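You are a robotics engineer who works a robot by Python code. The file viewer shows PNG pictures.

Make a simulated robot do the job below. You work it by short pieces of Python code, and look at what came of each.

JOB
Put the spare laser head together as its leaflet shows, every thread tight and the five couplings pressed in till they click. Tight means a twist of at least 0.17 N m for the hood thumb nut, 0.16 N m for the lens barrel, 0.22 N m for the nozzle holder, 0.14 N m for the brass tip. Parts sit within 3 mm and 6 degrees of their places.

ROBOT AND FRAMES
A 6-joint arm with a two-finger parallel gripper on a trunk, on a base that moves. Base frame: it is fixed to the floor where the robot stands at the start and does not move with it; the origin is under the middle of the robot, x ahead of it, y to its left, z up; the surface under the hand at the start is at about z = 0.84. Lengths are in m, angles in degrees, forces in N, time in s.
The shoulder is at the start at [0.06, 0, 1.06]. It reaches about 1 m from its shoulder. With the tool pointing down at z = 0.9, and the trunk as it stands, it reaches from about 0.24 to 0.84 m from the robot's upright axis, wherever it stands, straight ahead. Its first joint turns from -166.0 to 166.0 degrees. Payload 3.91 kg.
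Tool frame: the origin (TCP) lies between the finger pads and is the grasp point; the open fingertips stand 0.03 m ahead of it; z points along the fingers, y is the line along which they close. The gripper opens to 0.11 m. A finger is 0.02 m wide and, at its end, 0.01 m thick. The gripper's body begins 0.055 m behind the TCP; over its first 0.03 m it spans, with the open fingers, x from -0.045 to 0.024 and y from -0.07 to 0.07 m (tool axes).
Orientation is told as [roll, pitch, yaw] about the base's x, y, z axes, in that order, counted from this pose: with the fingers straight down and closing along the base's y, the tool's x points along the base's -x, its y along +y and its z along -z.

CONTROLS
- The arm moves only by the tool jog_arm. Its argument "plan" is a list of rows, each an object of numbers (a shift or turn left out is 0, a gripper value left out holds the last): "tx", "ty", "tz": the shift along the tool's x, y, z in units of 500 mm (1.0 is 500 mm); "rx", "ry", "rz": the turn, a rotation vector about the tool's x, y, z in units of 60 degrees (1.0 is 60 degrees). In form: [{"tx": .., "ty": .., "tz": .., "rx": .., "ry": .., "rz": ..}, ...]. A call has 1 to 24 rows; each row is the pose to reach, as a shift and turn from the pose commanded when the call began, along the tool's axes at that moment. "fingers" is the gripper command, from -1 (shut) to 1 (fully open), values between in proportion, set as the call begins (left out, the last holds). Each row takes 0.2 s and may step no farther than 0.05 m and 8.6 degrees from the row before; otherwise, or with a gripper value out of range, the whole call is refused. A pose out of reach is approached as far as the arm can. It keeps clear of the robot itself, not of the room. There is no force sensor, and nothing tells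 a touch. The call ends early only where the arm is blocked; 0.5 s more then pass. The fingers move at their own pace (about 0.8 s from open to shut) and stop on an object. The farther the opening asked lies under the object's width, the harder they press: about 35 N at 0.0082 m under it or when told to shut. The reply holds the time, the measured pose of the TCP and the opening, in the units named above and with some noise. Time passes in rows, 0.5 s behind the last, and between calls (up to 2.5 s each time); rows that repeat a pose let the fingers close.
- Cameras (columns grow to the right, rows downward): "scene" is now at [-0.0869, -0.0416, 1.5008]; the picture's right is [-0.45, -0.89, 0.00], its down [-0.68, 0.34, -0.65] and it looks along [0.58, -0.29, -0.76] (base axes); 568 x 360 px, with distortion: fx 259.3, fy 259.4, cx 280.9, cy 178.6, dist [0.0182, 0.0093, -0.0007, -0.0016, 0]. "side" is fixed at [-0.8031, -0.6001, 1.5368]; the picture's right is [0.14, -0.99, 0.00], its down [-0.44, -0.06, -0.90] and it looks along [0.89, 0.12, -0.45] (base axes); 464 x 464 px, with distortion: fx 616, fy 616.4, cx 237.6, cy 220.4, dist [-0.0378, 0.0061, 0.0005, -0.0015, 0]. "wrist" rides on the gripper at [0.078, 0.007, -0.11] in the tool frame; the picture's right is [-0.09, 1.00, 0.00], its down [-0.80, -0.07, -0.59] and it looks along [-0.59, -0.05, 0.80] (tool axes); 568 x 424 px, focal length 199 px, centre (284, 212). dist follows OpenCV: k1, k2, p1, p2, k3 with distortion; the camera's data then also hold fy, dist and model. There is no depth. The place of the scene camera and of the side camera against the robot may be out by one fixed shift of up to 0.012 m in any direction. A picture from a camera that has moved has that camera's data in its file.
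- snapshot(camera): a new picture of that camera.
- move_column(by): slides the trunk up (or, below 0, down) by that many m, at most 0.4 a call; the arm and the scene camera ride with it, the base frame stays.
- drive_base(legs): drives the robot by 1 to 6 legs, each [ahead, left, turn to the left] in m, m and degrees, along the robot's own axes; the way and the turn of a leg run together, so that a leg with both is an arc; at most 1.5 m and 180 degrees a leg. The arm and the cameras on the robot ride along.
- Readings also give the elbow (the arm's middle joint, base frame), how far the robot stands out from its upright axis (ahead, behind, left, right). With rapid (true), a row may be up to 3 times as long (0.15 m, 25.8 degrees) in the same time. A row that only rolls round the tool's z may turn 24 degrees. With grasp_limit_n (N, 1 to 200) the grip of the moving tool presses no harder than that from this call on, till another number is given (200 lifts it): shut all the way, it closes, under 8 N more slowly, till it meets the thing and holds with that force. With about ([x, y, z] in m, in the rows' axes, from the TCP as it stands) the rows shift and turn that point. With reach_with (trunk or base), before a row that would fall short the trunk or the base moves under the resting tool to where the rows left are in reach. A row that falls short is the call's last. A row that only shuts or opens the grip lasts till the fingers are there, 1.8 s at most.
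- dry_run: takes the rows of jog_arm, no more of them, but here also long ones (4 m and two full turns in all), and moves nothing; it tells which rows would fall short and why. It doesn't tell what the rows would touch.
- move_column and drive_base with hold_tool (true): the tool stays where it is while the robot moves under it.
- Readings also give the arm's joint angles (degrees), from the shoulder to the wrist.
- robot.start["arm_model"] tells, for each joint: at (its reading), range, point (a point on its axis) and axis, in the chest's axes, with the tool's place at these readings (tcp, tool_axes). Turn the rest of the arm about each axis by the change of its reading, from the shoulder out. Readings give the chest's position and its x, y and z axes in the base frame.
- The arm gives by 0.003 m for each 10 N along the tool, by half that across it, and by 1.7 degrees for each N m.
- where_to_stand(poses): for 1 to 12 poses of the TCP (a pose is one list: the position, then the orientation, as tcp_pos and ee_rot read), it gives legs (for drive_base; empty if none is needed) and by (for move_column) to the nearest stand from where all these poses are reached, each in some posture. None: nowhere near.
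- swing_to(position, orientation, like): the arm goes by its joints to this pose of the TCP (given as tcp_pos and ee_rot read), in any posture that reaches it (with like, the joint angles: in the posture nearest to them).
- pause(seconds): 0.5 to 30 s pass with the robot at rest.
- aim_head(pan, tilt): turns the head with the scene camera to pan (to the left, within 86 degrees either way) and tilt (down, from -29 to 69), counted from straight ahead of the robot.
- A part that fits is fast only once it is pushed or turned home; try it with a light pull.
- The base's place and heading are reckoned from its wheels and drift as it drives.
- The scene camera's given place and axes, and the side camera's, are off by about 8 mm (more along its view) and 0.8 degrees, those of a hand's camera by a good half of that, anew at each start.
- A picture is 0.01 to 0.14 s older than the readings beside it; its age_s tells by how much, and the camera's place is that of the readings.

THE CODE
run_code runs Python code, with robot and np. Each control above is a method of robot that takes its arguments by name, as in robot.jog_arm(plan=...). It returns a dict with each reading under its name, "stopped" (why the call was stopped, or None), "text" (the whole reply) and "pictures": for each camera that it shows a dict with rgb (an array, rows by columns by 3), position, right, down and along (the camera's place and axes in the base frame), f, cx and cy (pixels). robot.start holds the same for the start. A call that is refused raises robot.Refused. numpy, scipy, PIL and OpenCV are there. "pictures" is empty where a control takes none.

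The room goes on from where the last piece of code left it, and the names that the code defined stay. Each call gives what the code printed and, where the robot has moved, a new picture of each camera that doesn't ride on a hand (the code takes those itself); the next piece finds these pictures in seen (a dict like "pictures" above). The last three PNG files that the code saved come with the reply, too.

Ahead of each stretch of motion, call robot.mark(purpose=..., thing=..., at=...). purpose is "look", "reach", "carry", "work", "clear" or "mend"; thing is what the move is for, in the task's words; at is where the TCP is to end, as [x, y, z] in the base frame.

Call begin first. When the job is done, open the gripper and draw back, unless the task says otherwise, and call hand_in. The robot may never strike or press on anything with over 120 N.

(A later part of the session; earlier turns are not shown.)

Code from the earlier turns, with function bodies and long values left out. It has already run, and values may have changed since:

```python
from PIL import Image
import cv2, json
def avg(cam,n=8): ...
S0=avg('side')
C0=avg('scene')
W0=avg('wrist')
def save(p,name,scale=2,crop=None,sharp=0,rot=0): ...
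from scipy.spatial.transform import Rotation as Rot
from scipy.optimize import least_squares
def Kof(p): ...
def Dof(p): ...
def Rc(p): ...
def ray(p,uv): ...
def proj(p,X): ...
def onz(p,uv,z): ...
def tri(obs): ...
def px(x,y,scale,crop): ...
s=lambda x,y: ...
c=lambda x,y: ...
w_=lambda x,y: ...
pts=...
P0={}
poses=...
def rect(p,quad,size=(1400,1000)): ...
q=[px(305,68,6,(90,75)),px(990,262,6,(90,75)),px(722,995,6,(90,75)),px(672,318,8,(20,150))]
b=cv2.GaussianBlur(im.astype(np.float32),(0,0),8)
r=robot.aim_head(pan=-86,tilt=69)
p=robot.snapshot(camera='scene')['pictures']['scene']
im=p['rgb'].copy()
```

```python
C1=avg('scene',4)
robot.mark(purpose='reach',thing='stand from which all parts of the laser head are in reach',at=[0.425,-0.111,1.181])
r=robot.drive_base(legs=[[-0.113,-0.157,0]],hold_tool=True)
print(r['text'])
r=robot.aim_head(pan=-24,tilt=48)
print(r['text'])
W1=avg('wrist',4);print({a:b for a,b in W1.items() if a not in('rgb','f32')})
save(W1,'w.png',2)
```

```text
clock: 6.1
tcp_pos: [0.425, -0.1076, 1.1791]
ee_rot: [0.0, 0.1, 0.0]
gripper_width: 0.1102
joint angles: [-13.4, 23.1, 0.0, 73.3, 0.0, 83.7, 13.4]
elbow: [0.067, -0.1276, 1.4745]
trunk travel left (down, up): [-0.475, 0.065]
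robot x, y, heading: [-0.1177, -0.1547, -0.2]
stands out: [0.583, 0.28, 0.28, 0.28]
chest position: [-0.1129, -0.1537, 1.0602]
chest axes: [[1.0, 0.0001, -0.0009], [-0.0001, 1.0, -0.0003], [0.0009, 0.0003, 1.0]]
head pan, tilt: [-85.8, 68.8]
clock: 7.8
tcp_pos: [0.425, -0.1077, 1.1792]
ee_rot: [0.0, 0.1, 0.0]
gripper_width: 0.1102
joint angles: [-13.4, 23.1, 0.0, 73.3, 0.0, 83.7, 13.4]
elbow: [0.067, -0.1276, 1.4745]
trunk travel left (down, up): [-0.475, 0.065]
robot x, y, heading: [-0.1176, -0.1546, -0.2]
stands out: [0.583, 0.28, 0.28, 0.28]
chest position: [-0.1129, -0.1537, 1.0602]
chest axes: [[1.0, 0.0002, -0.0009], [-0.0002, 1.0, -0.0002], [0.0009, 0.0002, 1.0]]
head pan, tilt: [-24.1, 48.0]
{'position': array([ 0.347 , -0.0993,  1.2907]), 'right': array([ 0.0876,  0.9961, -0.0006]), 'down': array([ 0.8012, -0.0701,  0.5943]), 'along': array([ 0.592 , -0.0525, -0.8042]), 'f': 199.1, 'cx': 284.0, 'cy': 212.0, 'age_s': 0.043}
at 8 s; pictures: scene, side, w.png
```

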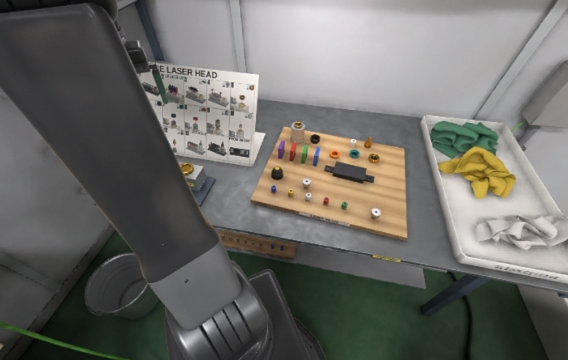

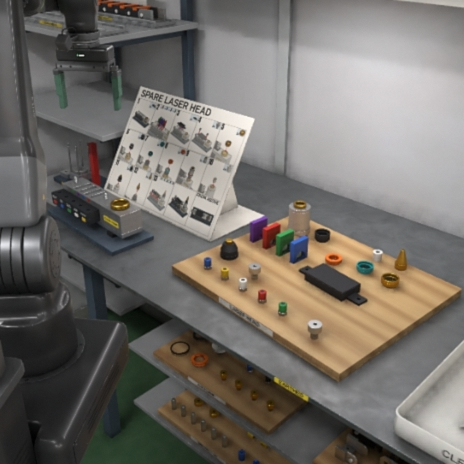

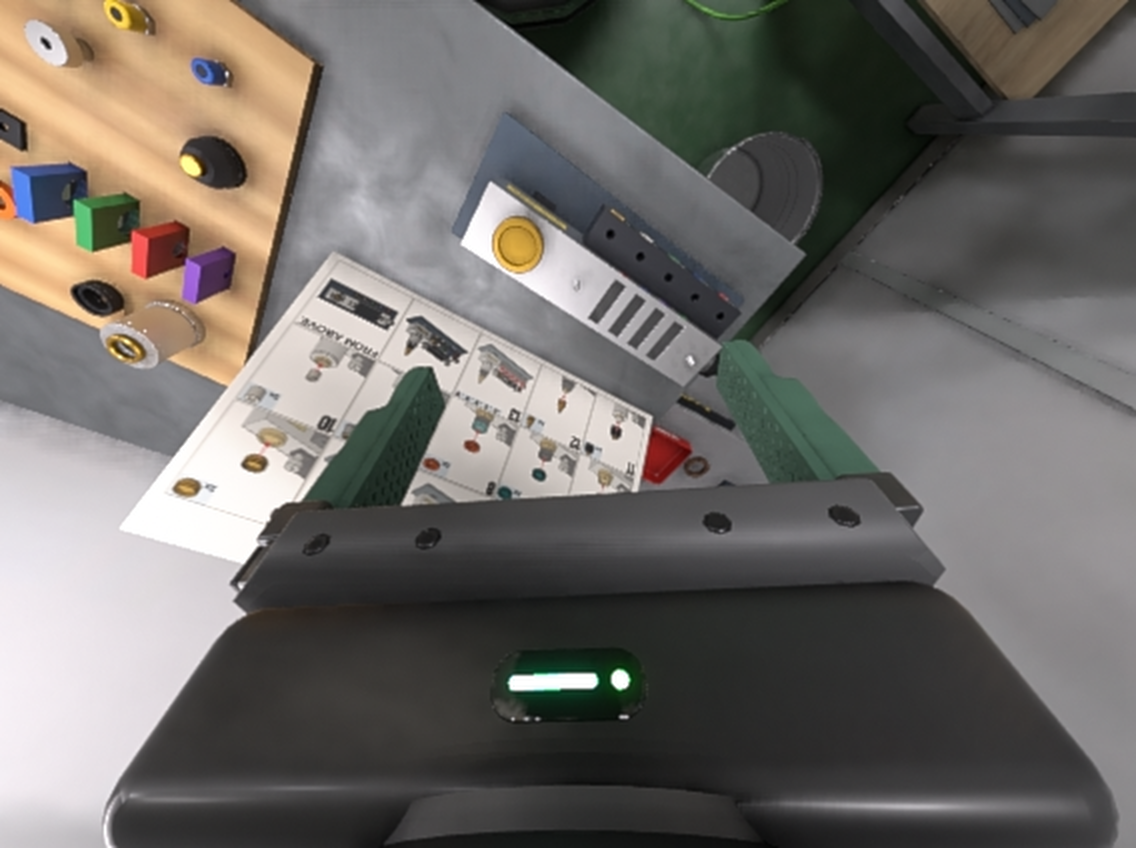

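```python
D0=np.diag([-1.,1,-1])
def Rt(yaw,pitch=0,roll=0):
    # pitch>0: fingers lean forward (away from the camera side)
    return Rot.from_euler('z',yaw,degrees=True).as_matrix()@Rot.from_euler('y',-pitch,degrees=True).as_matrix()@Rot.from_euler('x',roll,degrees=True).as_matrix()@D0
def Rread(e): return Rot.from_euler('xyz',e,degrees=True).as_matrix()@D0
class St: pass
st=St(); st.p=np.array([0.425,-0.1074,1.180]); st.R=Rt(0); st.log=[]; st.last=r; st.views={}
def rows_from(poses):
    rows=[]
    for p,R in poses:
        t=st.R.T@(p-st.p)/0.5; v=Rot.from_matrix(st.R.T@R).as_rotvec(degrees=True)/60
        rows.append(dict(tx=float(t[0]),ty=float(t[1]),tz=float(t[2]),rx=float(v[0]),ry=float(v[1]),rz=float(v[2])))
    return rows
def path(wps,v=0.045,w=8.0,blend=0.03,ease=True,nmin=1):
    # wps: list of (p,R) ; dense polyline with rounded corners, then sampled in even time
    P=[st.p]+[np.array(a[0],float) for a in wps]; Rs=[st.R]+[a[1] for a in wps]
    dp=[];dr=[]; 
    rv=[np.zeros(3)]
    for i in range(1,len(P)): rv.append(Rot.from_matrix(Rs[i]@Rs[i-1].T).as_rotvec())
    def at(s):
        i=min(int(s),len(P)-2); f=s-i
        return P[i]+f*(P[i+1]-P[i]), Rot.from_rotvec(rv[i+1]*f).as_matrix()@Rs[i]
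    ss=np.linspace(0,len(P)-1,200*(len(P)-1)+1); L=[np.linalg.norm(P[i+1]-P[i]) for i in range(len(P)-1)]
    pts=[];rr=[]
    for s_ in ss:
        p,R=at(s_); k=int(round(s_))
        if 0<k<len(P)-1 and blend>0 and L[k-1]>1e-4 and L[k]>1e-4:
            b=min(blend,L[k-1]*0.5,L[k]*0.5); d=(s_-k)*(L[k] if s_>k else L[k-1])
            if abs(d)<b:
                t=(d+b)/(2*b); A=P[k]-(P[k]-P[k-1])/L[k-1]*b; B=P[k]+(P[k+1]-P[k])/L[k]*b
                p=(1-t)**2*A+2*t*(1-t)*P[k]+t*t*B
        pts.append(p);rr.append(R)
    pts=np.array(pts); rr=Rot.from_matrix(np.array(rr))
    c=np.maximum(np.linalg.norm(np.diff(pts,axis=0),axis=1)/v,np.degrees((rr[1:]*rr[:-1].inv()).magnitude())/w)
    cum=np.r_[0,np.cumsum(c)]; T=cum[-1]
    if ease and T>2.0:
        n=int(np.ceil(T+1.0)); st_=np.ones(n); st_[0]=0.6; st_[-1]=0.4
    else:
        n=max(int(np.ceil(T-1e-6)),nmin); st_=np.ones(n)
    tt=np.cumsum(st_)/st_.sum()*T
    out=[]
    for t in tt:
        x=np.interp(t,cum,np.arange(len(cum))) if T>1e-9 else len(cum)-1
        i=min(int(x),len(cum)-2); f=x-i
        out.append((pts[i]+f*(pts[i+1]-pts[i]),(Rot.from_rotvec((rr[i+1]*rr[i].inv()).as_rotvec()*f)*rr[i]).as_matrix()))
    out[-1]=(P[-1],Rs[-1])
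    return out
def fing(wd): return float(np.clip(wd/0.055-1,-1,1))
def run(poses,width=None,lim=None,quiet=False,**kw):
    for i in range(0,len(poses),24):
        ch=poses[i:i+24]; a=dict(plan=rows_from(ch),**kw)
        if width is not None and i==0: a['fingers']=fing(width)
        if lim is not None and i==0: a['grasp_limit_n']=lim
        r=robot.jog_arm(**a); st.last=r
        st.p,st.R=np.array(ch[-1][0],float),ch[-1][1]
        e=np.array(r['tcp_pos'])-st.p; er=Rot.from_matrix(Rread(r['ee_rot'])@st.R.T).as_rotvec(degrees=True)
        st.log.append((st.p.copy(),st.R.copy(),{k:v for k,v in r.items() if k!='pictures'}))
        if not quiet: print('t',r['clock'],'cmd',st.p,'err mm',np.round(e*1000,1),'rot',np.round(er,2),'w',r['gripper_width'],'J7',r['joint angles'][-1],'stop',r['stopped'])
        if r['stopped']: print(r['text']); raise RuntimeError('stopped')
    return r
def dry(poses):
    print(robot.dry_run(plan=rows_from(poses[-24:]))['text'])
def look(name,n=4):
    p=avg('wrist',n); p['cp']=st.p.copy(); p['cR']=st.R.copy(); p['read']={k:v for k,v in st.last.items() if k!='pictures'}
    st.views[name]=p; return p
W1['cp']=st.p.copy();W1['cR']=st.R.copy();W1['read']=r; st.views['W1']=W1
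fw=np.array([0.83,-0.557,0]);up=np.array([0,0,1.])
cam=np.array([0.603,-0.236,0.985])+0.24*(-0.839*fw+0.545*up)
R=Rt(-34,40); tcp=cam-R@np.array([0.078,0.007,-0.11]); print(tcp,R[:,2])
pp=path([(tcp,R)]); print(len(pp)); dry(pp)
```

```text
[ 0.5401 -0.2026  1.0817] [ 0.5329 -0.3594 -0.766 ]
8
every row is in reach
at 8 s; pictures: scene, side
```

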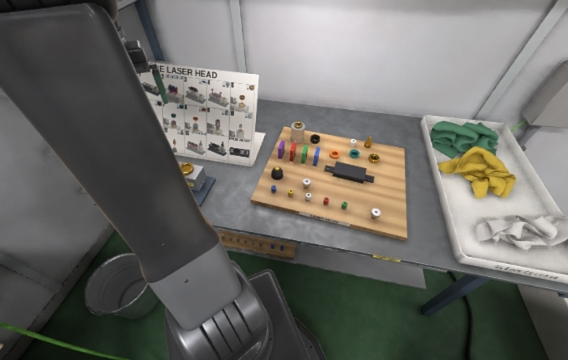

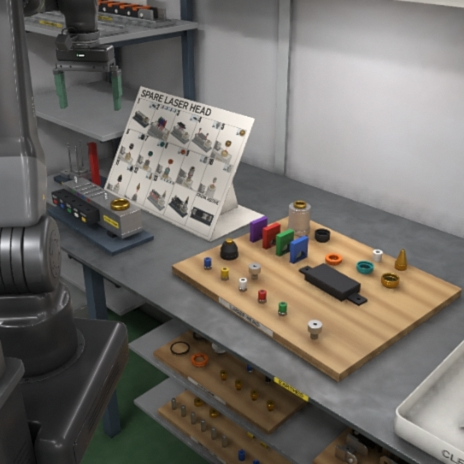

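```python
robot.mark(purpose='look',thing='leaflet',at=tcp.tolist())
r=run(pp); print(r['text'])
V=look('leaf',8);print({a:b for a,b in V.items() if a not in('rgb','f32','read')})
save(V,'w.png',2,rot=2)
save(V,'l.png',4,(80,0,490,260),0.7,rot=2)
```

```text
t 10.6 cmd [ 0.5401 -0.2026  1.0817] err mm [-0.1  1.2  1.1] rot [0.24 0.08 0.23] w 0.1102 J7 80.6 stop None
clock: 10.6
tcp_pos: [0.54, -0.2014, 1.0828]
ee_rot: [0.2, -39.8, -33.9]
gripper_width: 0.1102
joint angles: [-7.8, 32.4, 0.0, 93.3, -51.3, 33.1, 80.6]
elbow: [0.1329, -0.1302, 1.4518]
joints allow a turn about the tool's z of: [90.0, -250.0]
trunk travel left (down, up): [-0.475, 0.065]
robot x, y, heading: [-0.1176, -0.1546, -0.2]
stands out: [0.711, 0.28, 0.28, 0.28]
chest position: [-0.1127, -0.1538, 1.0602]
chest axes: [[1.0, 0.0002, -0.001], [-0.0002, 1.0, -0.0001], [0.001, 0.0001, 1.0]]
head pan, tilt: [-24.1, 48.0]
{'position': array([ 0.4343, -0.1242,  1.1172]), 'right': array([0.6111, 0.7893, 0.0592]), 'down': array([ 0.1527, -0.191 ,  0.9696]), 'along': array([ 0.7766, -0.5836, -0.2373]), 'f': 199.1, 'cx': 284.0, 'cy': 212.0, 'age_s': 0.032, 'cp': array([ 0.5401, -0.2026,  1.0817]), 'cR': array([[-0.6351,  0.5592,  0.5329],
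       [ 0.4284,  0.829 , -0.3594],
       [-0.6428,  0.    , -0.766 ]])}
at 11 s; pictures: scene, side, w.png, l.png
```

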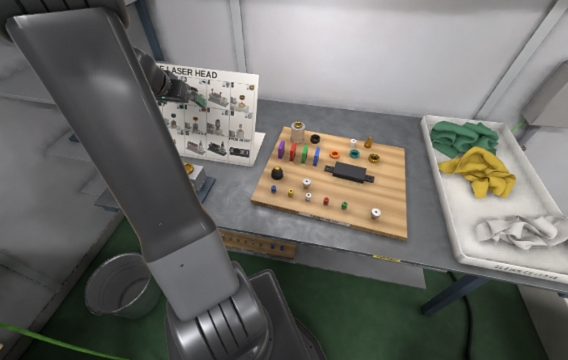

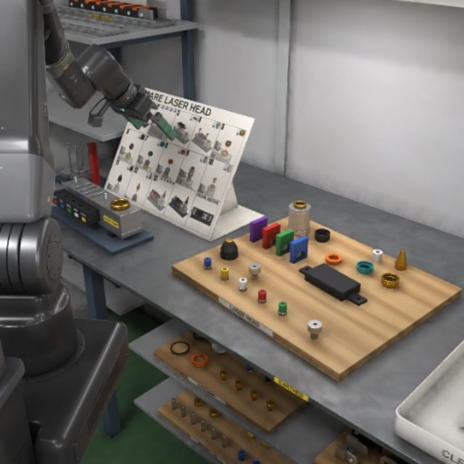

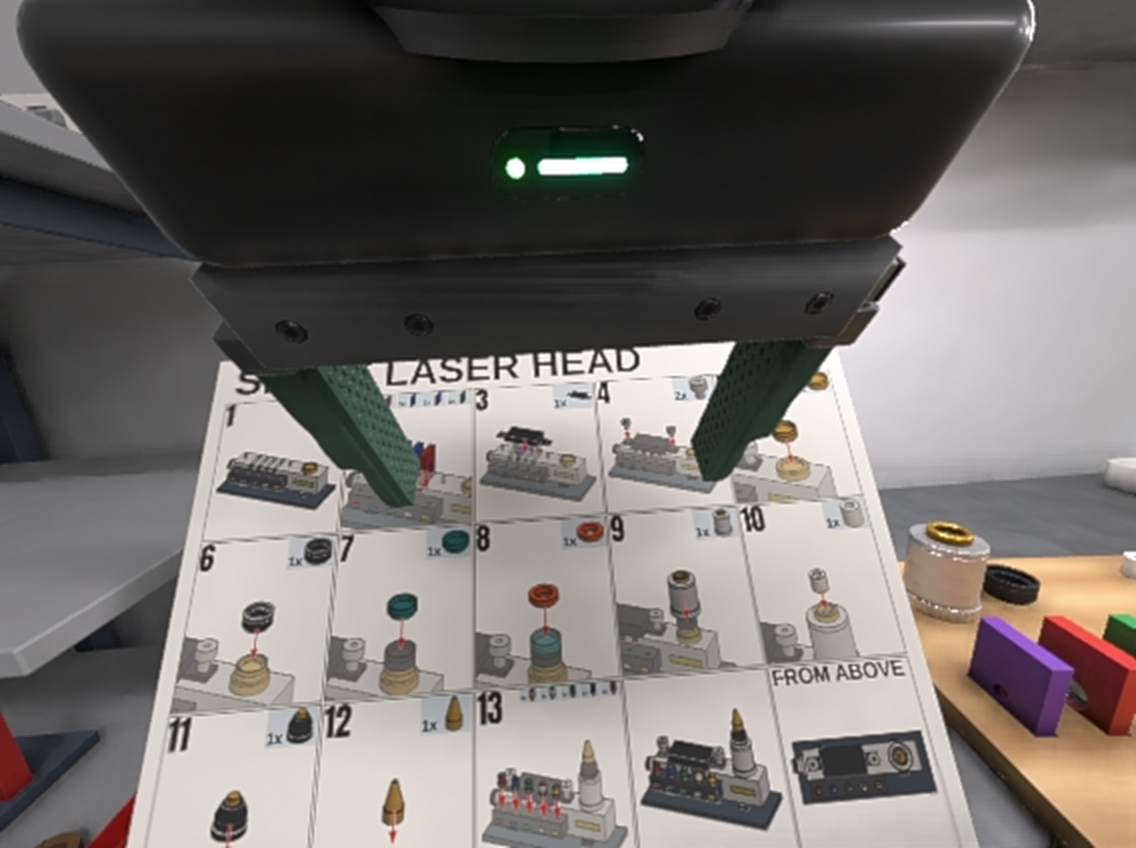

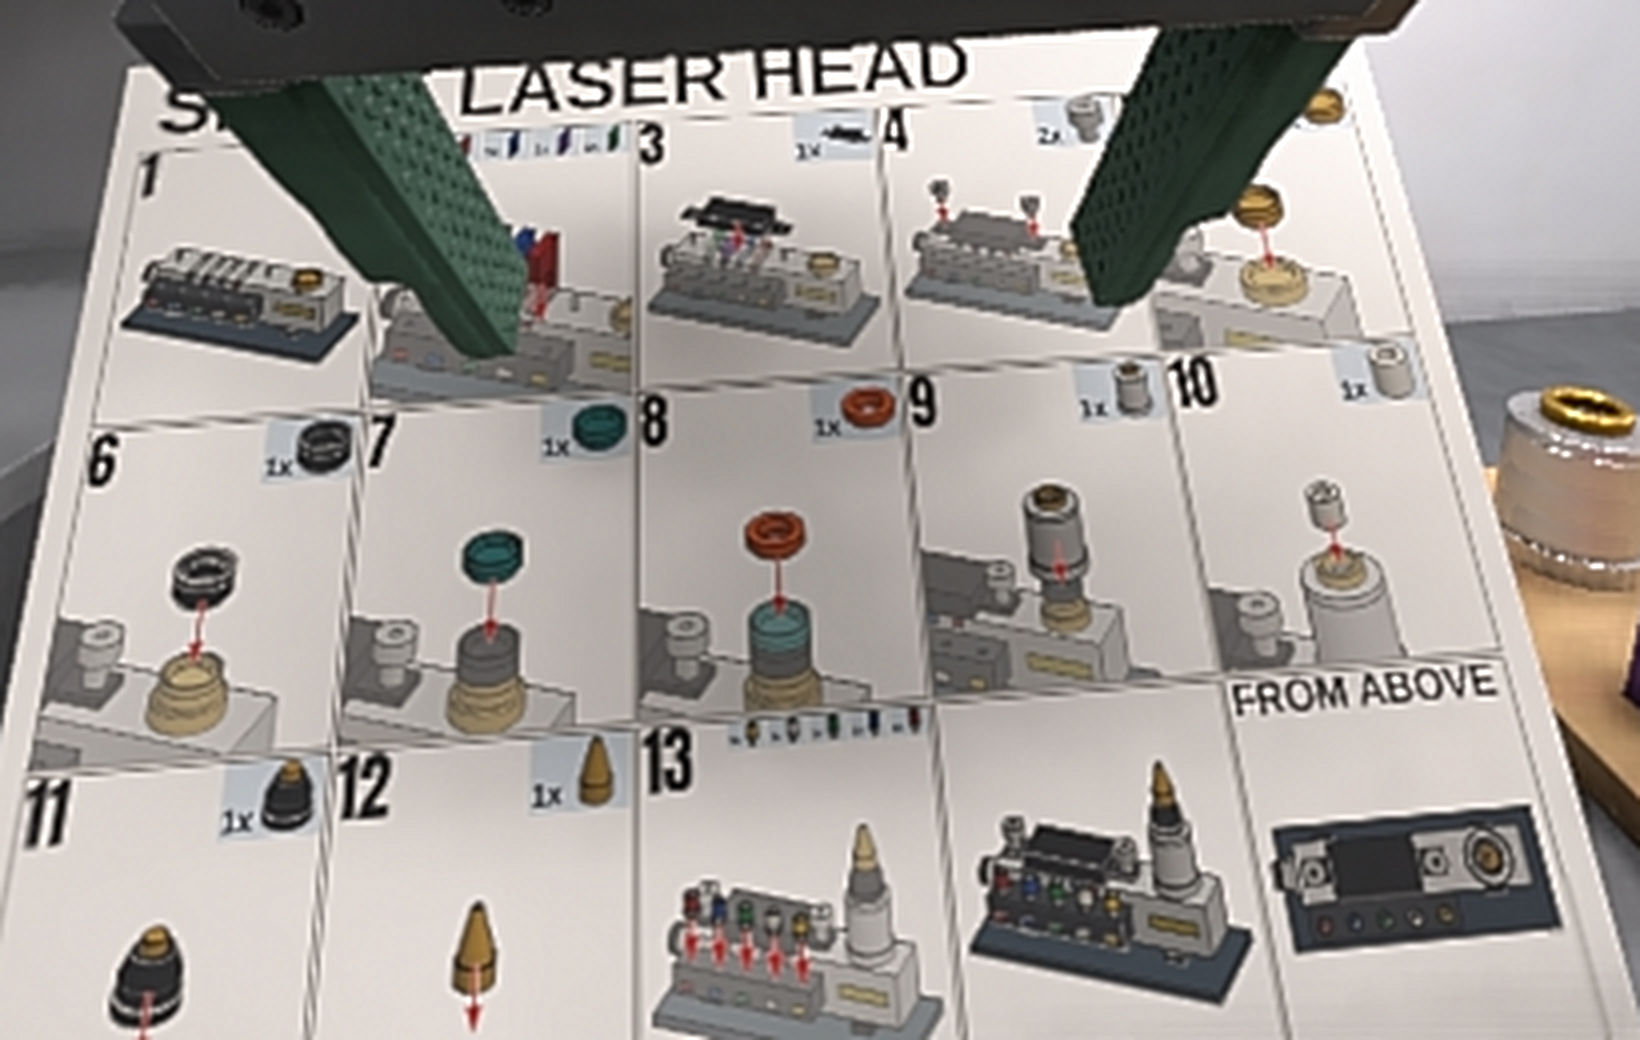

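```python
save(V,'a.png',9,(130,140,330,245),0.8,rot=2)
save(V,'b.png',9,(90,0,330,90),0.8,rot=2)
save(V,'c.png',9,(310,0,490,160),0.8,rot=2)
for k,p in st.views.items():
    print(k,p['cR'].T@(p['position']-p['cp']), Rread(p['read']['ee_rot']).T@(p['position']-p['read']['tcp_pos']), Rot.from_matrix(p['cR'].T@Rc(p)).as_rotvec(degrees=True),Rot.from_matrix(Rread(p['read']['ee_rot']).T@Rc(p)).as_rotvec(degrees=True))
print(D0.T@(W0['position']-robot.start['tcp_pos']),Rot.from_matrix(D0.T@Rc(W0)).as_rotvec(degrees=True))
```

```text
W1 [ 0.078   0.0081 -0.1107] [ 0.0782  0.0084 -0.1114] [-27.5721 -30.1563  91.4672] [-27.6542 -30.2318  91.4505]
leaf [ 0.0779  0.0058 -0.1118] [ 0.0785  0.0055 -0.1101] [-27.6686 -29.9132  91.5876] [-27.6197 -30.2936  91.5398]
[ 0.0788  0.0074 -0.1102] [-27.5961 -30.1623  91.61  ]
at 11 s; pictures: a.png, c.png
```

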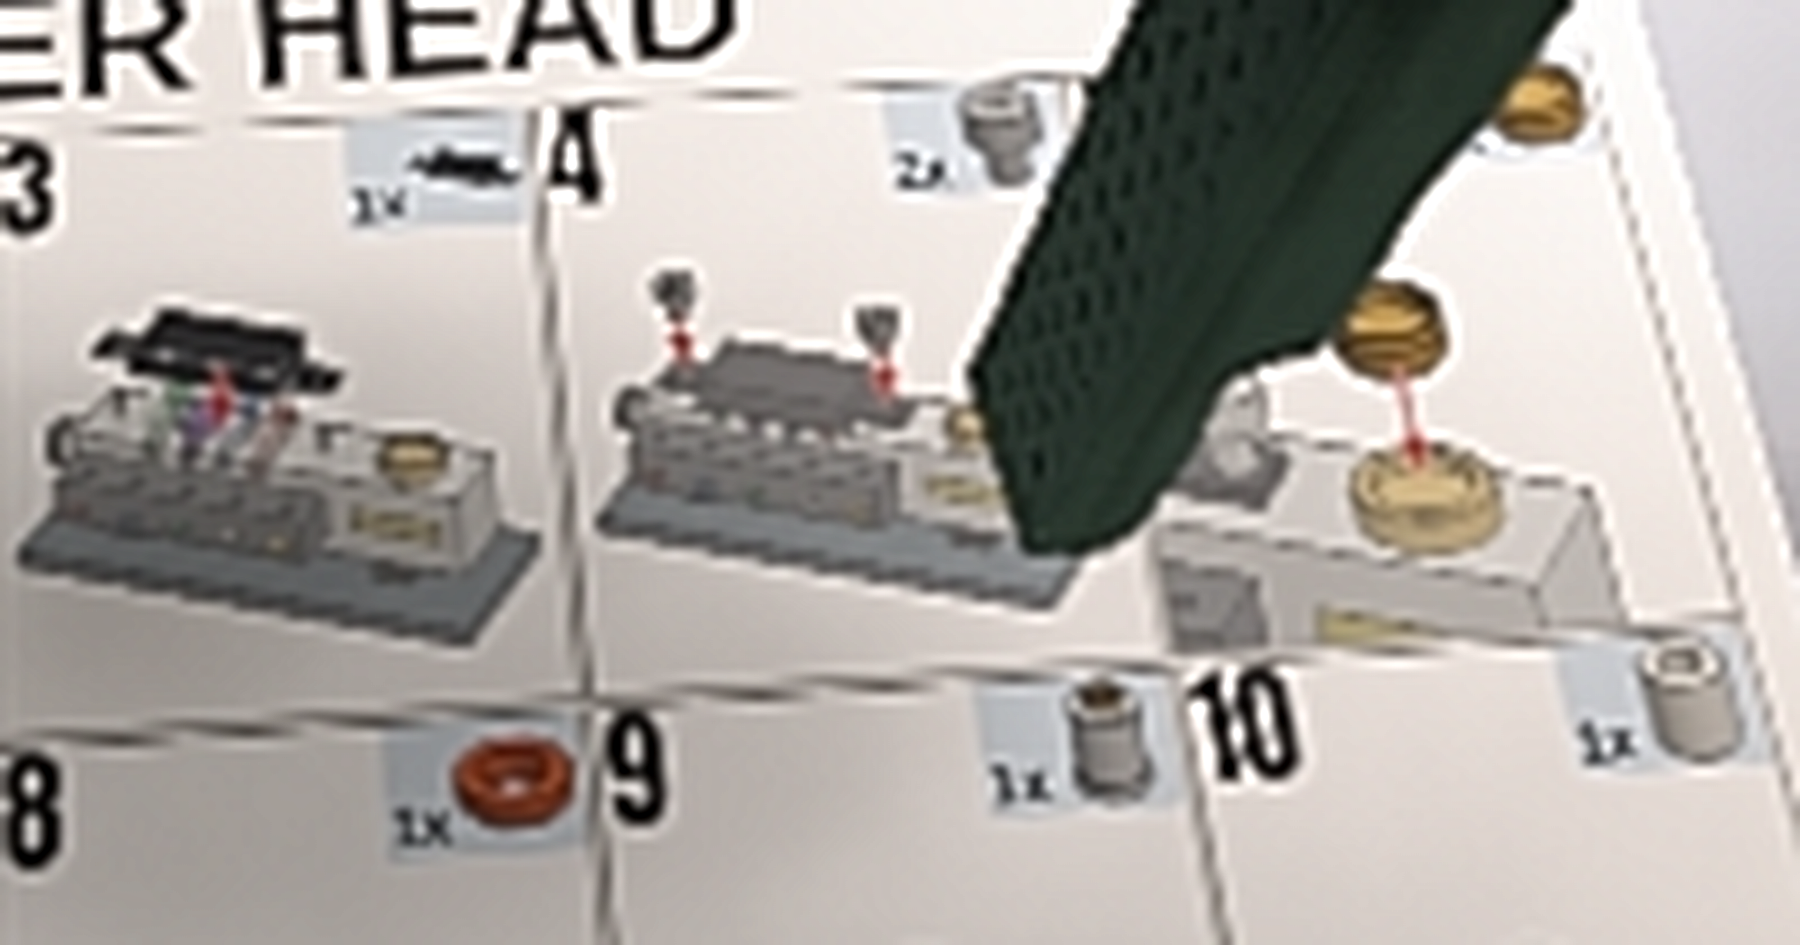

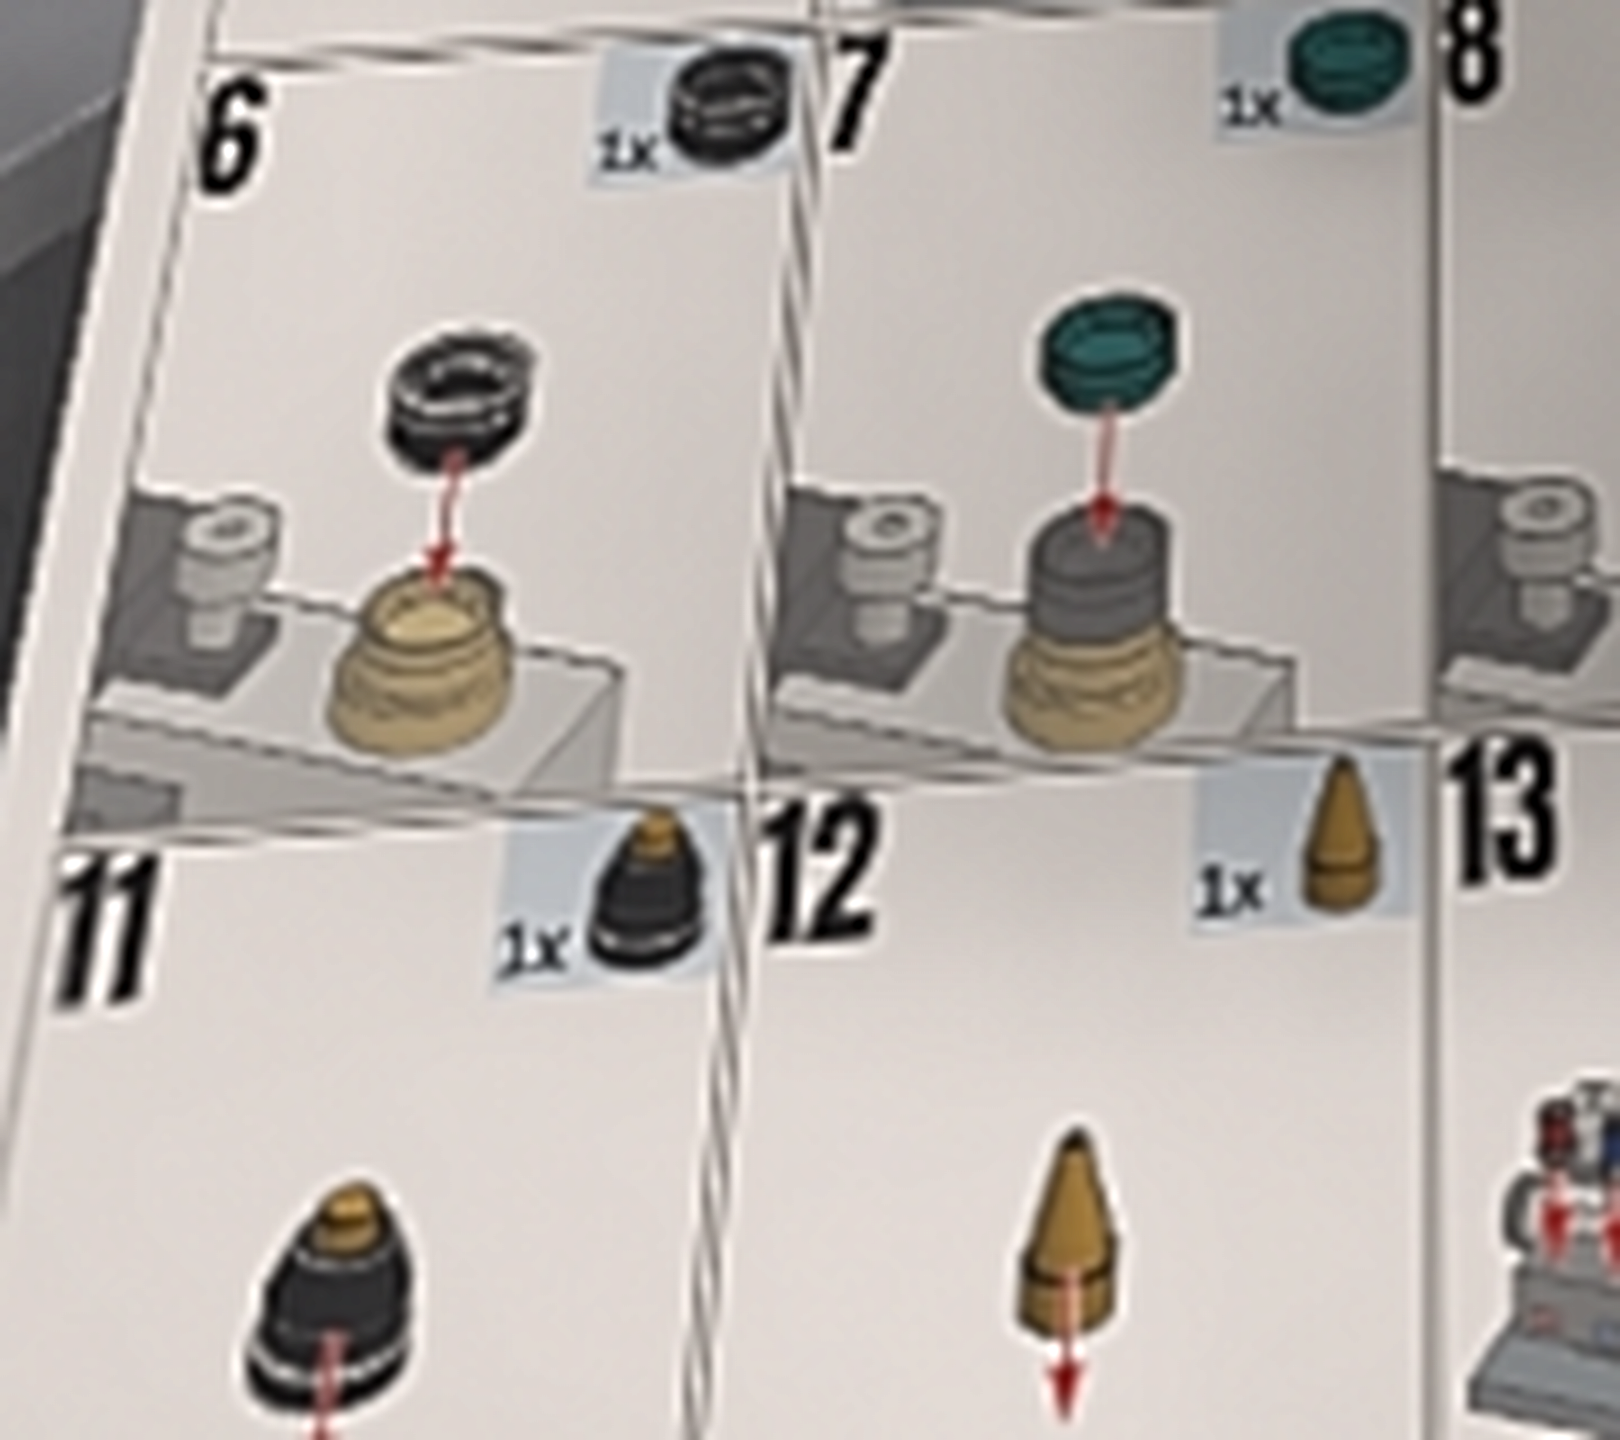

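```python
robot.mark(purpose='reach',thing='green slide',at=[0.377,-0.535,0.935])
r=run(path([([0.40,-0.42,1.05],Rt(8))]),width=0.075)
V=look('b0',6); save(V,'w.png',2.5,(0,0,568,300),0.3,rot=2)
r=run(path([([0.379,-0.531,0.985],Rt(50))]))
V=look('b1',6); save(V,'w2.png',2.5,(0,0,568,300),0.3,rot=2)
for k,p in st.views.items():
    print(k,p['cR'].T@(p['position']-p['cp']), Rread(p['read']['ee_rot']).T@(p['position']-p['read']['tcp_pos']), Rot.from_matrix(p['cR'].T@Rc(p)).as_rotvec(degrees=True),Rot.from_matrix(Rread(p['read']['ee_rot']).T@Rc(p)).as_rotvec(degrees=True))
```

```text
t 13.3 cmd [ 0.4  -0.42  1.05] err mm [-2.6  0.6  0.2] rot [ 0.18  0.13 -0.  ] w 0.0748 J7 -31.4 stop None
t 15.4 cmd [ 0.379 -0.531  0.985] err mm [-2.8 -0.3  0.3] rot [0.06 0.08 0.  ] w 0.0748 J7 -84.8 stop None
W1 [ 0.078   0.0081 -0.1107] [ 0.0782  0.0084 -0.1114] [-27.5721 -30.1563  91.4672] [-27.6542 -30.2318  91.4505]
leaf [ 0.0779  0.0058 -0.1118] [ 0.0785  0.0055 -0.1101] [-27.6686 -29.9132  91.5876] [-27.6197 -30.2936  91.5398]
b0 [ 0.0801  0.0074 -0.1089] [ 0.0778  0.0068 -0.1085] [-27.7184 -29.9165  91.5596] [-27.6502 -30.1472  91.4766]
b1 [ 0.0815  0.0097 -0.1117] [ 0.0795  0.0079 -0.1114] [-27.6928 -30.0386  91.5094] [-27.6176 -30.1162  91.4764]
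at 15 s; pictures: scene, side, w.png, w2.png
```

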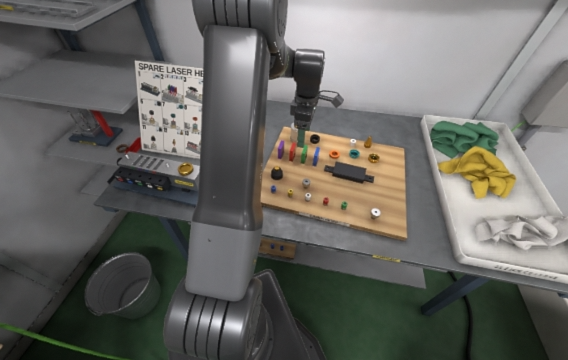

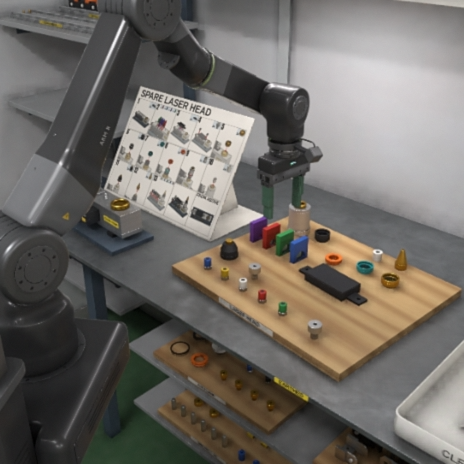

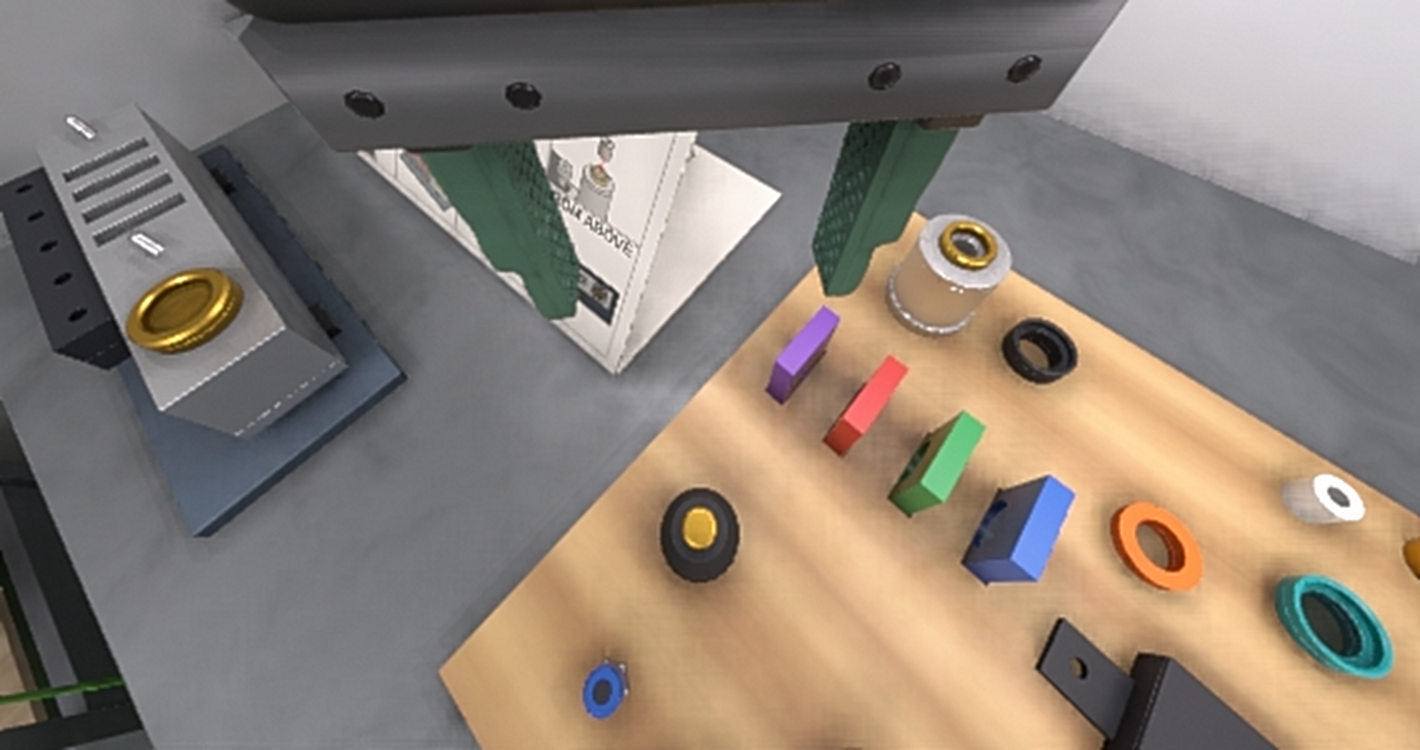

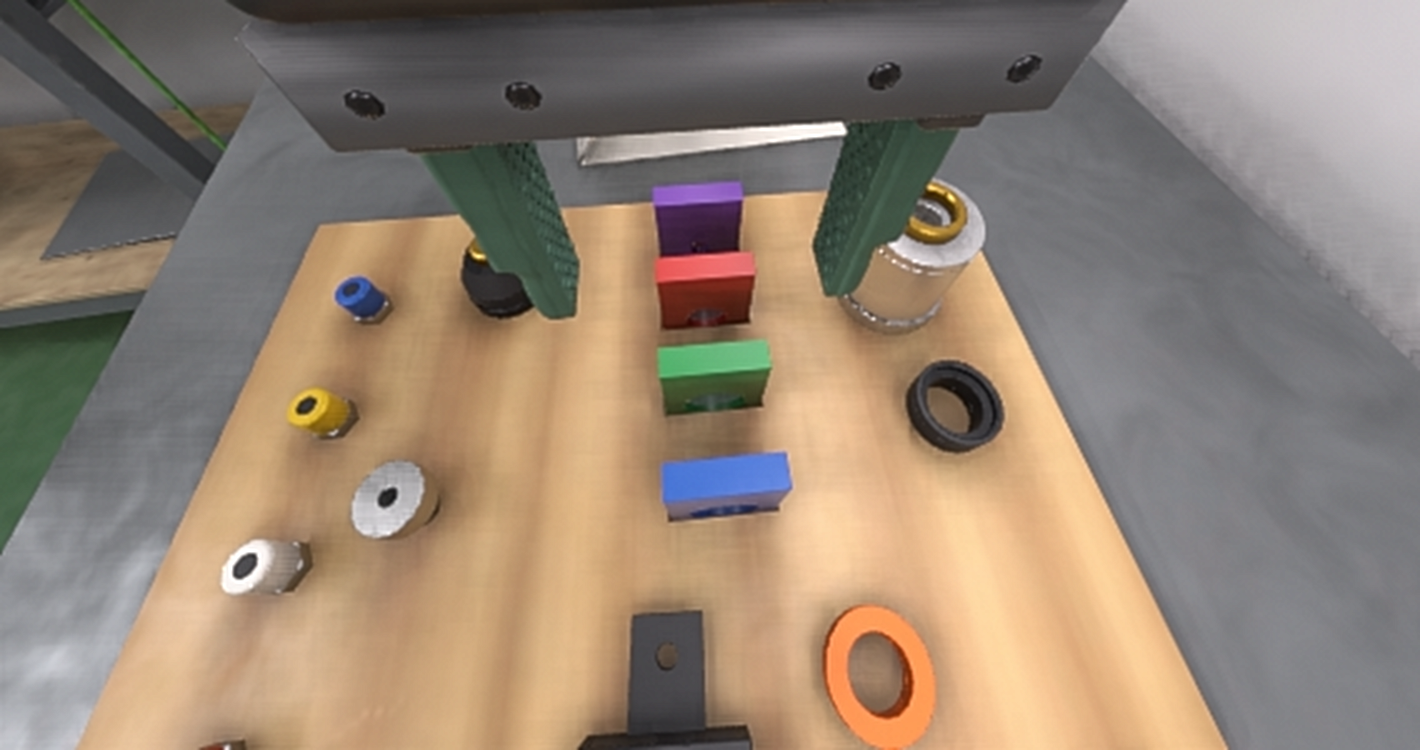

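```python
S1=avg('side',6); C2=avg('scene',6)
for p in st.views.values(): p['cx']=283.5;p['cy']=211.5
b=lambda x,y:(568-(x+.5)/2.5-.5,300-(y+.5)/2.5-.5)
lf=lambda x,y:(568-(x+.5)/2-.5,424-(y+.5)/2-.5)
s2=lambda x,y:px(x,y,8,(20,150))
OBS={'b0':{k:b(*v) for k,v in dict(h1=(25,189),h2=(36,216),h3=(48,246),h4=(62,279),h5=(77,315),bFR=(160,409),bBR=(288,329),bBL=(136,103),bFL=(37,147),plFR=(197,533),boardFL=(440,673),boardBL=(916,213),cblue=(602,691),holder=(699,526),barrel=(968,244),black=(1043,349),hoodL=(1079,668),orange=(1159,546),ceramic=(1338,497),leafBR=(617,374),purple=(807,339),red=(873,395),green=(954,452),blue=(1043,528),seat=(181,305),teal=(1338,627)).items()},
'b1':{k:b(*v) for k,v in dict(boardFL=(319,226),cblue=(350,290),cyel=(306,406),nutA=(388,497),cwhite=(245,566),hoodL=(667,655),black=(958,403),orange=(880,678),barrel=(930,211),purple=(697,192),red=(705,266),green=(714,358),blue=(726,476)).items()},
'W1':{k:w_(*v) for k,v in dict(h5=(610,233),h4=(640,257),h3=(668,277),h2=(695,296),h1=(720,316),bFR=(492,181),bBR=(461,244),bBL=(683,386),plFR=(506,113),boardFL=(317,64),cblue=(203,70),cyel=(117,13),nutA=(46,43),holder=(190,164),barrel=(123,348),black=(94,298),hoodL=(3,126),leafBR=(332,253),leafTR=(120,527),seat=(517,244)).items()},
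'leaf':{k:lf(*v) for k,v in dict(barrel=(950,532),black=(1012,576),purple=(1024,644),leafTL=(221,362),leafTR=(838,350)).items()},
'side':{k:[o[1] for o in v if o[0] is S0][0] for k,v in pts.items() if k not in('studR','studL','leafBL')}}
OBS['side'].update(h1=s2(313,341),h2=s2(370,373),h3=s2(428,407),h4=s2(486,441),h5=s2(547,476),bFR=s2(800,526),bBR=s2(966,477),plFR=s2(742,820),leafTL=px(305,68,6,(90,75)))
OBS['scene0']={k:[o[1] for o in v if o[0] is C0][0] for k,v in pts.items() if any(o[0] is C0 for o in v) and k not in('studR',)}
M0t=np.array([0.0785,0.0072,-0.1103]); M0R=Rot.from_rotvec([-27.63,-30.19,91.51],degrees=True).as_matrix()
def rv(v): return Rot.from_rotvec(v).as_matrix()
def mkcam(p,pos,R):
    q={k:p[k] for k in ('f','cx','cy','fy','dist','rgb','f32') if k in p}; q.update(position=pos,right=R[:,0],down=R[:,1],along=R[:,2]); return q
def handprior(p):
    Rr=Rread(p['read']['ee_rot']); Rcam=Rc(p)@M0R.T
    R=Rot.from_matrix([Rr,Rcam]).mean().as_matrix()
    return 0.65*np.array(p['read']['tcp_pos'])+0.35*(p['position']-R@M0t),R
wv=['W1','leaf','b0','b1']; HP={k:handprior(st.views[k]) for k in wv}
names=sorted({k for o in OBS.values() for k in o if sum(k in oo for oo in OBS.values())>1})
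def cams(x):
    C={}; mt=M0t+x[:3]; mR=rv(x[3:6])@M0R
    for i,k in enumerate(wv):
        d=x[6+6*i:12+6*i]; R=rv(d[3:])@HP[k][1]; C[k]=mkcam(st.views[k],HP[k][0]+d[:3]+R@mt,R@mR)
    for i,(k,p) in enumerate((('side',S0),('scene0',C0))):
        d=x[30+6*i:36+6*i]; C[k]=mkcam(p,p['position']+d[:3],rv(d[3:])@Rc(p))
    return C
sig=np.r_[[0.004]*3,[0.009]*3,np.tile([0.0007]*3+[0.0012]*3,4),[0.01]*3,[0.014]*3,[0.01]*3,[0.014]*3]
C=cams(np.zeros(42)); X0=np.array([tri([(C[v],OBS[v][k]) for v in OBS if k in OBS[v]])[0] for k in names])
def res(x):
    C=cams(x); X=x[42:].reshape(-1,3); out=[x[:42]/sig]
    for v,o in OBS.items():
        ks=[k for k in o if k in names]
        out.append(((proj(C[v],X[[names.index(k) for k in ks]])-np.array([o[k] for k in ks]))/0.4).ravel())
    return np.concatenate(out)
sol=least_squares(res,np.r_[np.zeros(42),X0.ravel()],loss='soft_l1',x_scale=0.001)
x=sol.x; C=cams(x); PX=dict(zip(names,x[42:].reshape(-1,3)))
cov=np.linalg.inv(sol.jac.T@sol.jac); sd=np.sqrt(np.diag(cov))
print('mount',x[:3]*1000,np.degrees(x[3:6]),'sd',sd[:3]*1000,np.degrees(sd[3:6]))
for i in range(6): print(x[6+6*i:9+6*i]*1000,np.degrees(x[9+6*i:12+6*i]))
for k in names: print(k,PX[k],{v:np.round(proj(C[v],PX[k])[0]-OBS[v][k],1).tolist() for v in OBS if k in OBS[v]})
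```

```text
mount [0.1014 0.0384 1.7551] [0.7165 0.2704 0.2268] sd [1.8196 1.5742 2.0779] [0.1596 0.2364 0.1804]
[-0.3058  0.0122 -0.4084] [0.0451 0.     0.0059]
[0.2309 0.1572 0.0416] [ 0.0036  0.0284 -0.0123]
[ 0.0286 -0.4401  0.2187] [-0.0226 -0.0207 -0.0058]
[0.0432 0.2375 0.1266] [-0.0001 -0.0058 -0.0019]
[-8.6046 -4.3584 -2.1837] [-0.2277  0.4737  0.2225]
[ 4.7803  0.3406 -2.4652] [-0.1561  1.0388  0.0697]
bBL [ 0.5785 -0.0007  0.9148] {'b0': [0.0, -0.0], 'W1': [-0.0, 0.1]}
bBR [ 0.4151 -0.2041  0.916 ] {'b0': [-0.0, 0.3], 'W1': [0.1, -0.7], 'side': [0.2, -0.0]}
bFR [ 0.3725 -0.1681  0.9174] {'b0': [0.1, -0.0], 'W1': [-0.2, 0.3], 'side': [-0.0, 0.5]}
barrel [ 0.4797 -0.5643  0.9263] {'b0': [-0.3, -0.1], 'b1': [-0.2, 0.5], 'W1': [0.4, 0.1], 'leaf': [-0.4, -0.2], 'side': [-0.1, 0.4], 'scene0': [0.1, -0.1]}
black [ 0.4416 -0.6199  0.876 ] {'b0': [-0.1, 0.2], 'b1': [0.3, 0.0], 'W1': [-1.1, 0.3], 'leaf': [0.2, -0.4], 'side': [-0.0, 0.4], 'scene0': [0.1, -0.3]}
blue [ 0.3464 -0.5711  0.9052] {'b0': [0.0, 0.7], 'b1': [0.3, -0.2], 'side': [0.1, 0.1], 'scene0': [0.2, -0.2]}
boardBR [ 0.2734 -0.9029  0.8584] {'side': [0.0, -0.0], 'scene0': [-0.0, 0.1]}
boardFL [ 0.2813 -0.3063  0.854 ] {'b0': [0.1, 0.6], 'b1': [-0.1, 0.1], 'W1': [-0.9, -1.0], 'side': [-0.3, 0.5], 'scene0': [-0.1, -0.1]}
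boardFR [-0.016  -0.659   0.8588] {'side': [0.0, -0.0], 'scene0': [-0.0, 0.1]}
cblue [ 0.2814 -0.3844  0.8788] {'b0': [0.0, -0.3], 'b1': [-0.2, 0.3], 'W1': [-0.1, 0.1], 'side': [0.0, 0.2], 'scene0': [0.0, 0.1]}
ceramic [ 0.3692 -0.741   0.8766] {'b0': [0.2, -0.2], 'side': [0.3, -0.4], 'scene0': [-0.0, -0.1]}
cgreen [ 0.1399 -0.5532  0.8798] {'side': [-0.0, 0.0], 'scene0': [0.0, -0.0]}
cred [ 0.1754 -0.5109  0.8797] {'side': [0.0, -0.0], 'scene0': [-0.0, 0.1]}
cwhite [ 0.2106 -0.4689  0.8796] {'b1': [0.0, -0.0], 'side': [0.0, 0.0], 'scene0': [-0.2, -0.1]}
cyel [ 0.2459 -0.4269  0.8795] {'b1': [0.1, -0.0], 'W1': [0.1, 0.1], 'side': [0.1, -0.2], 'scene0': [0.1, 0.2]}
gold [ 0.2713 -0.7602  0.8738] {'side': [0.0, -0.1], 'scene0': [-0.0, 0.1]}
green [ 0.374  -0.5391  0.9047] {'b0': [0.3, -0.8], 'b1': [-0.2, 0.2], 'side': [0.2, -0.0], 'scene0': [0.2, -0.2]}
h1 [0.5074 0.0335 0.9016] {'b0': [-0.0, 0.1], 'W1': [0.2, -0.2], 'side': [0.3, -0.0]}
h2 [0.4855 0.0063 0.9024] {'b0': [0.1, -0.2], 'W1': [0.0, 0.3], 'side': [0.1, 0.0]}
h3 [ 0.4642 -0.0207  0.9032] {'b0': [-0.1, -0.1], 'W1': [0.1, -0.1], 'side': [0.0, -0.2]}
h4 [ 0.4432 -0.0472  0.9033] {'b0': [-0.1, 0.2], 'W1': [0.1, -0.5], 'side': [0.0, -0.1]}
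h5 [ 0.4215 -0.0742  0.9038] {'b0': [0.0, -0.1], 'W1': [-0.0, 0.1], 'side': [-0.0, 0.0]}
holder [ 0.3393 -0.4209  0.8956] {'b0': [-0.0, -0.7], 'W1': [0.2, 0.5], 'side': [0.1, -0.4], 'scene0': [-0.0, 0.1]}
hoodL [ 0.2969 -0.5922  0.8631] {'b0': [0.6, 0.2], 'b1': [0.1, -0.5], 'W1': [0.0, -0.1], 'side': [0.1, -0.4], 'scene0': [-0.2, -0.2]}
hoodR [ 0.2015 -0.6956  0.8624] {'side': [-0.1, 0.1], 'scene0': [0.1, -0.3]}
leafBR [ 0.425  -0.363   0.8428] {'b0': [-0.1, 0.3], 'W1': [0.3, -0.7], 'side': [0.1, -0.4], 'scene0': [0.3, 0.4]}
leafTL [ 0.787  -0.1079  1.1032] {'leaf': [-0.1, -0.1], 'side': [-0.3, -0.3]}
leafTR [ 0.5471 -0.4493  1.1015] {'W1': [-0.2, -0.7], 'leaf': [3.1, 9.6], 'side': [0.0, 0.4], 'scene0': [-0.0, 0.2]}
nutA [ 0.257  -0.4866  0.8858] {'b1': [-0.0, -0.2], 'W1': [0.3, -0.2], 'side': [-0.0, -0.4], 'scene0': [0.0, -0.3]}
nutB [ 0.075  -0.6144  0.8868] {'side': [-0.0, 0.0], 'scene0': [0.0, -0.1]}
orange [ 0.3444 -0.6471  0.8685] {'b0': [-0.3, -0.2], 'b1': [-0.1, 0.5], 'side': [0.1, 0.3], 'scene0': [0.1, 0.1]}
plFR [ 0.3279 -0.158   0.8485] {'b0': [-0.1, -0.0], 'W1': [-0.2, 0.1], 'side': [-0.7, -0.1]}
purple [ 0.4283 -0.4741  0.904 ] {'b0': [-0.0, 0.0], 'b1': [-0.2, -0.2], 'leaf': [-0.1, 0.1], 'side': [-0.4, -0.1], 'scene0': [-0.5, 0.0]}
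red [ 0.401  -0.5062  0.9035] {'b0': [-0.5, 0.7], 'b1': [0.3, -0.1], 'side': [-0.2, 0.2], 'scene0': [-0.1, 0.1]}
seat [ 0.4196 -0.1545  0.9277] {'b0': [0.1, -0.3], 'W1': [-0.1, 0.9], 'side': [0.0, 0.2], 'scene0': [-0.2, -0.0]}
teal [ 0.3171 -0.7109  0.8716] {'b0': [-0.1, 0.1], 'side': [-0.3, 0.2], 'scene0': [0.0, 0.2]}
tip [ 0.3401 -0.7876  0.9028] {'side': [0.1, -0.2], 'scene0': [-0.1, 0.4]}
at 15 s; pictures: none, as the robot has not moved
```

```python
save(st.views['b1'],'a.png',8,(225,80,365,240),0,rot=2)
save(st.views['b0'],'b.png',8,(420,110,568,270),0,rot=2)
save(st.views['b0'],'c.png',8,(130,55,270,190),0,rot=2)
```

```text
at 15 s; pictures: a.png, b.png, c.png
```

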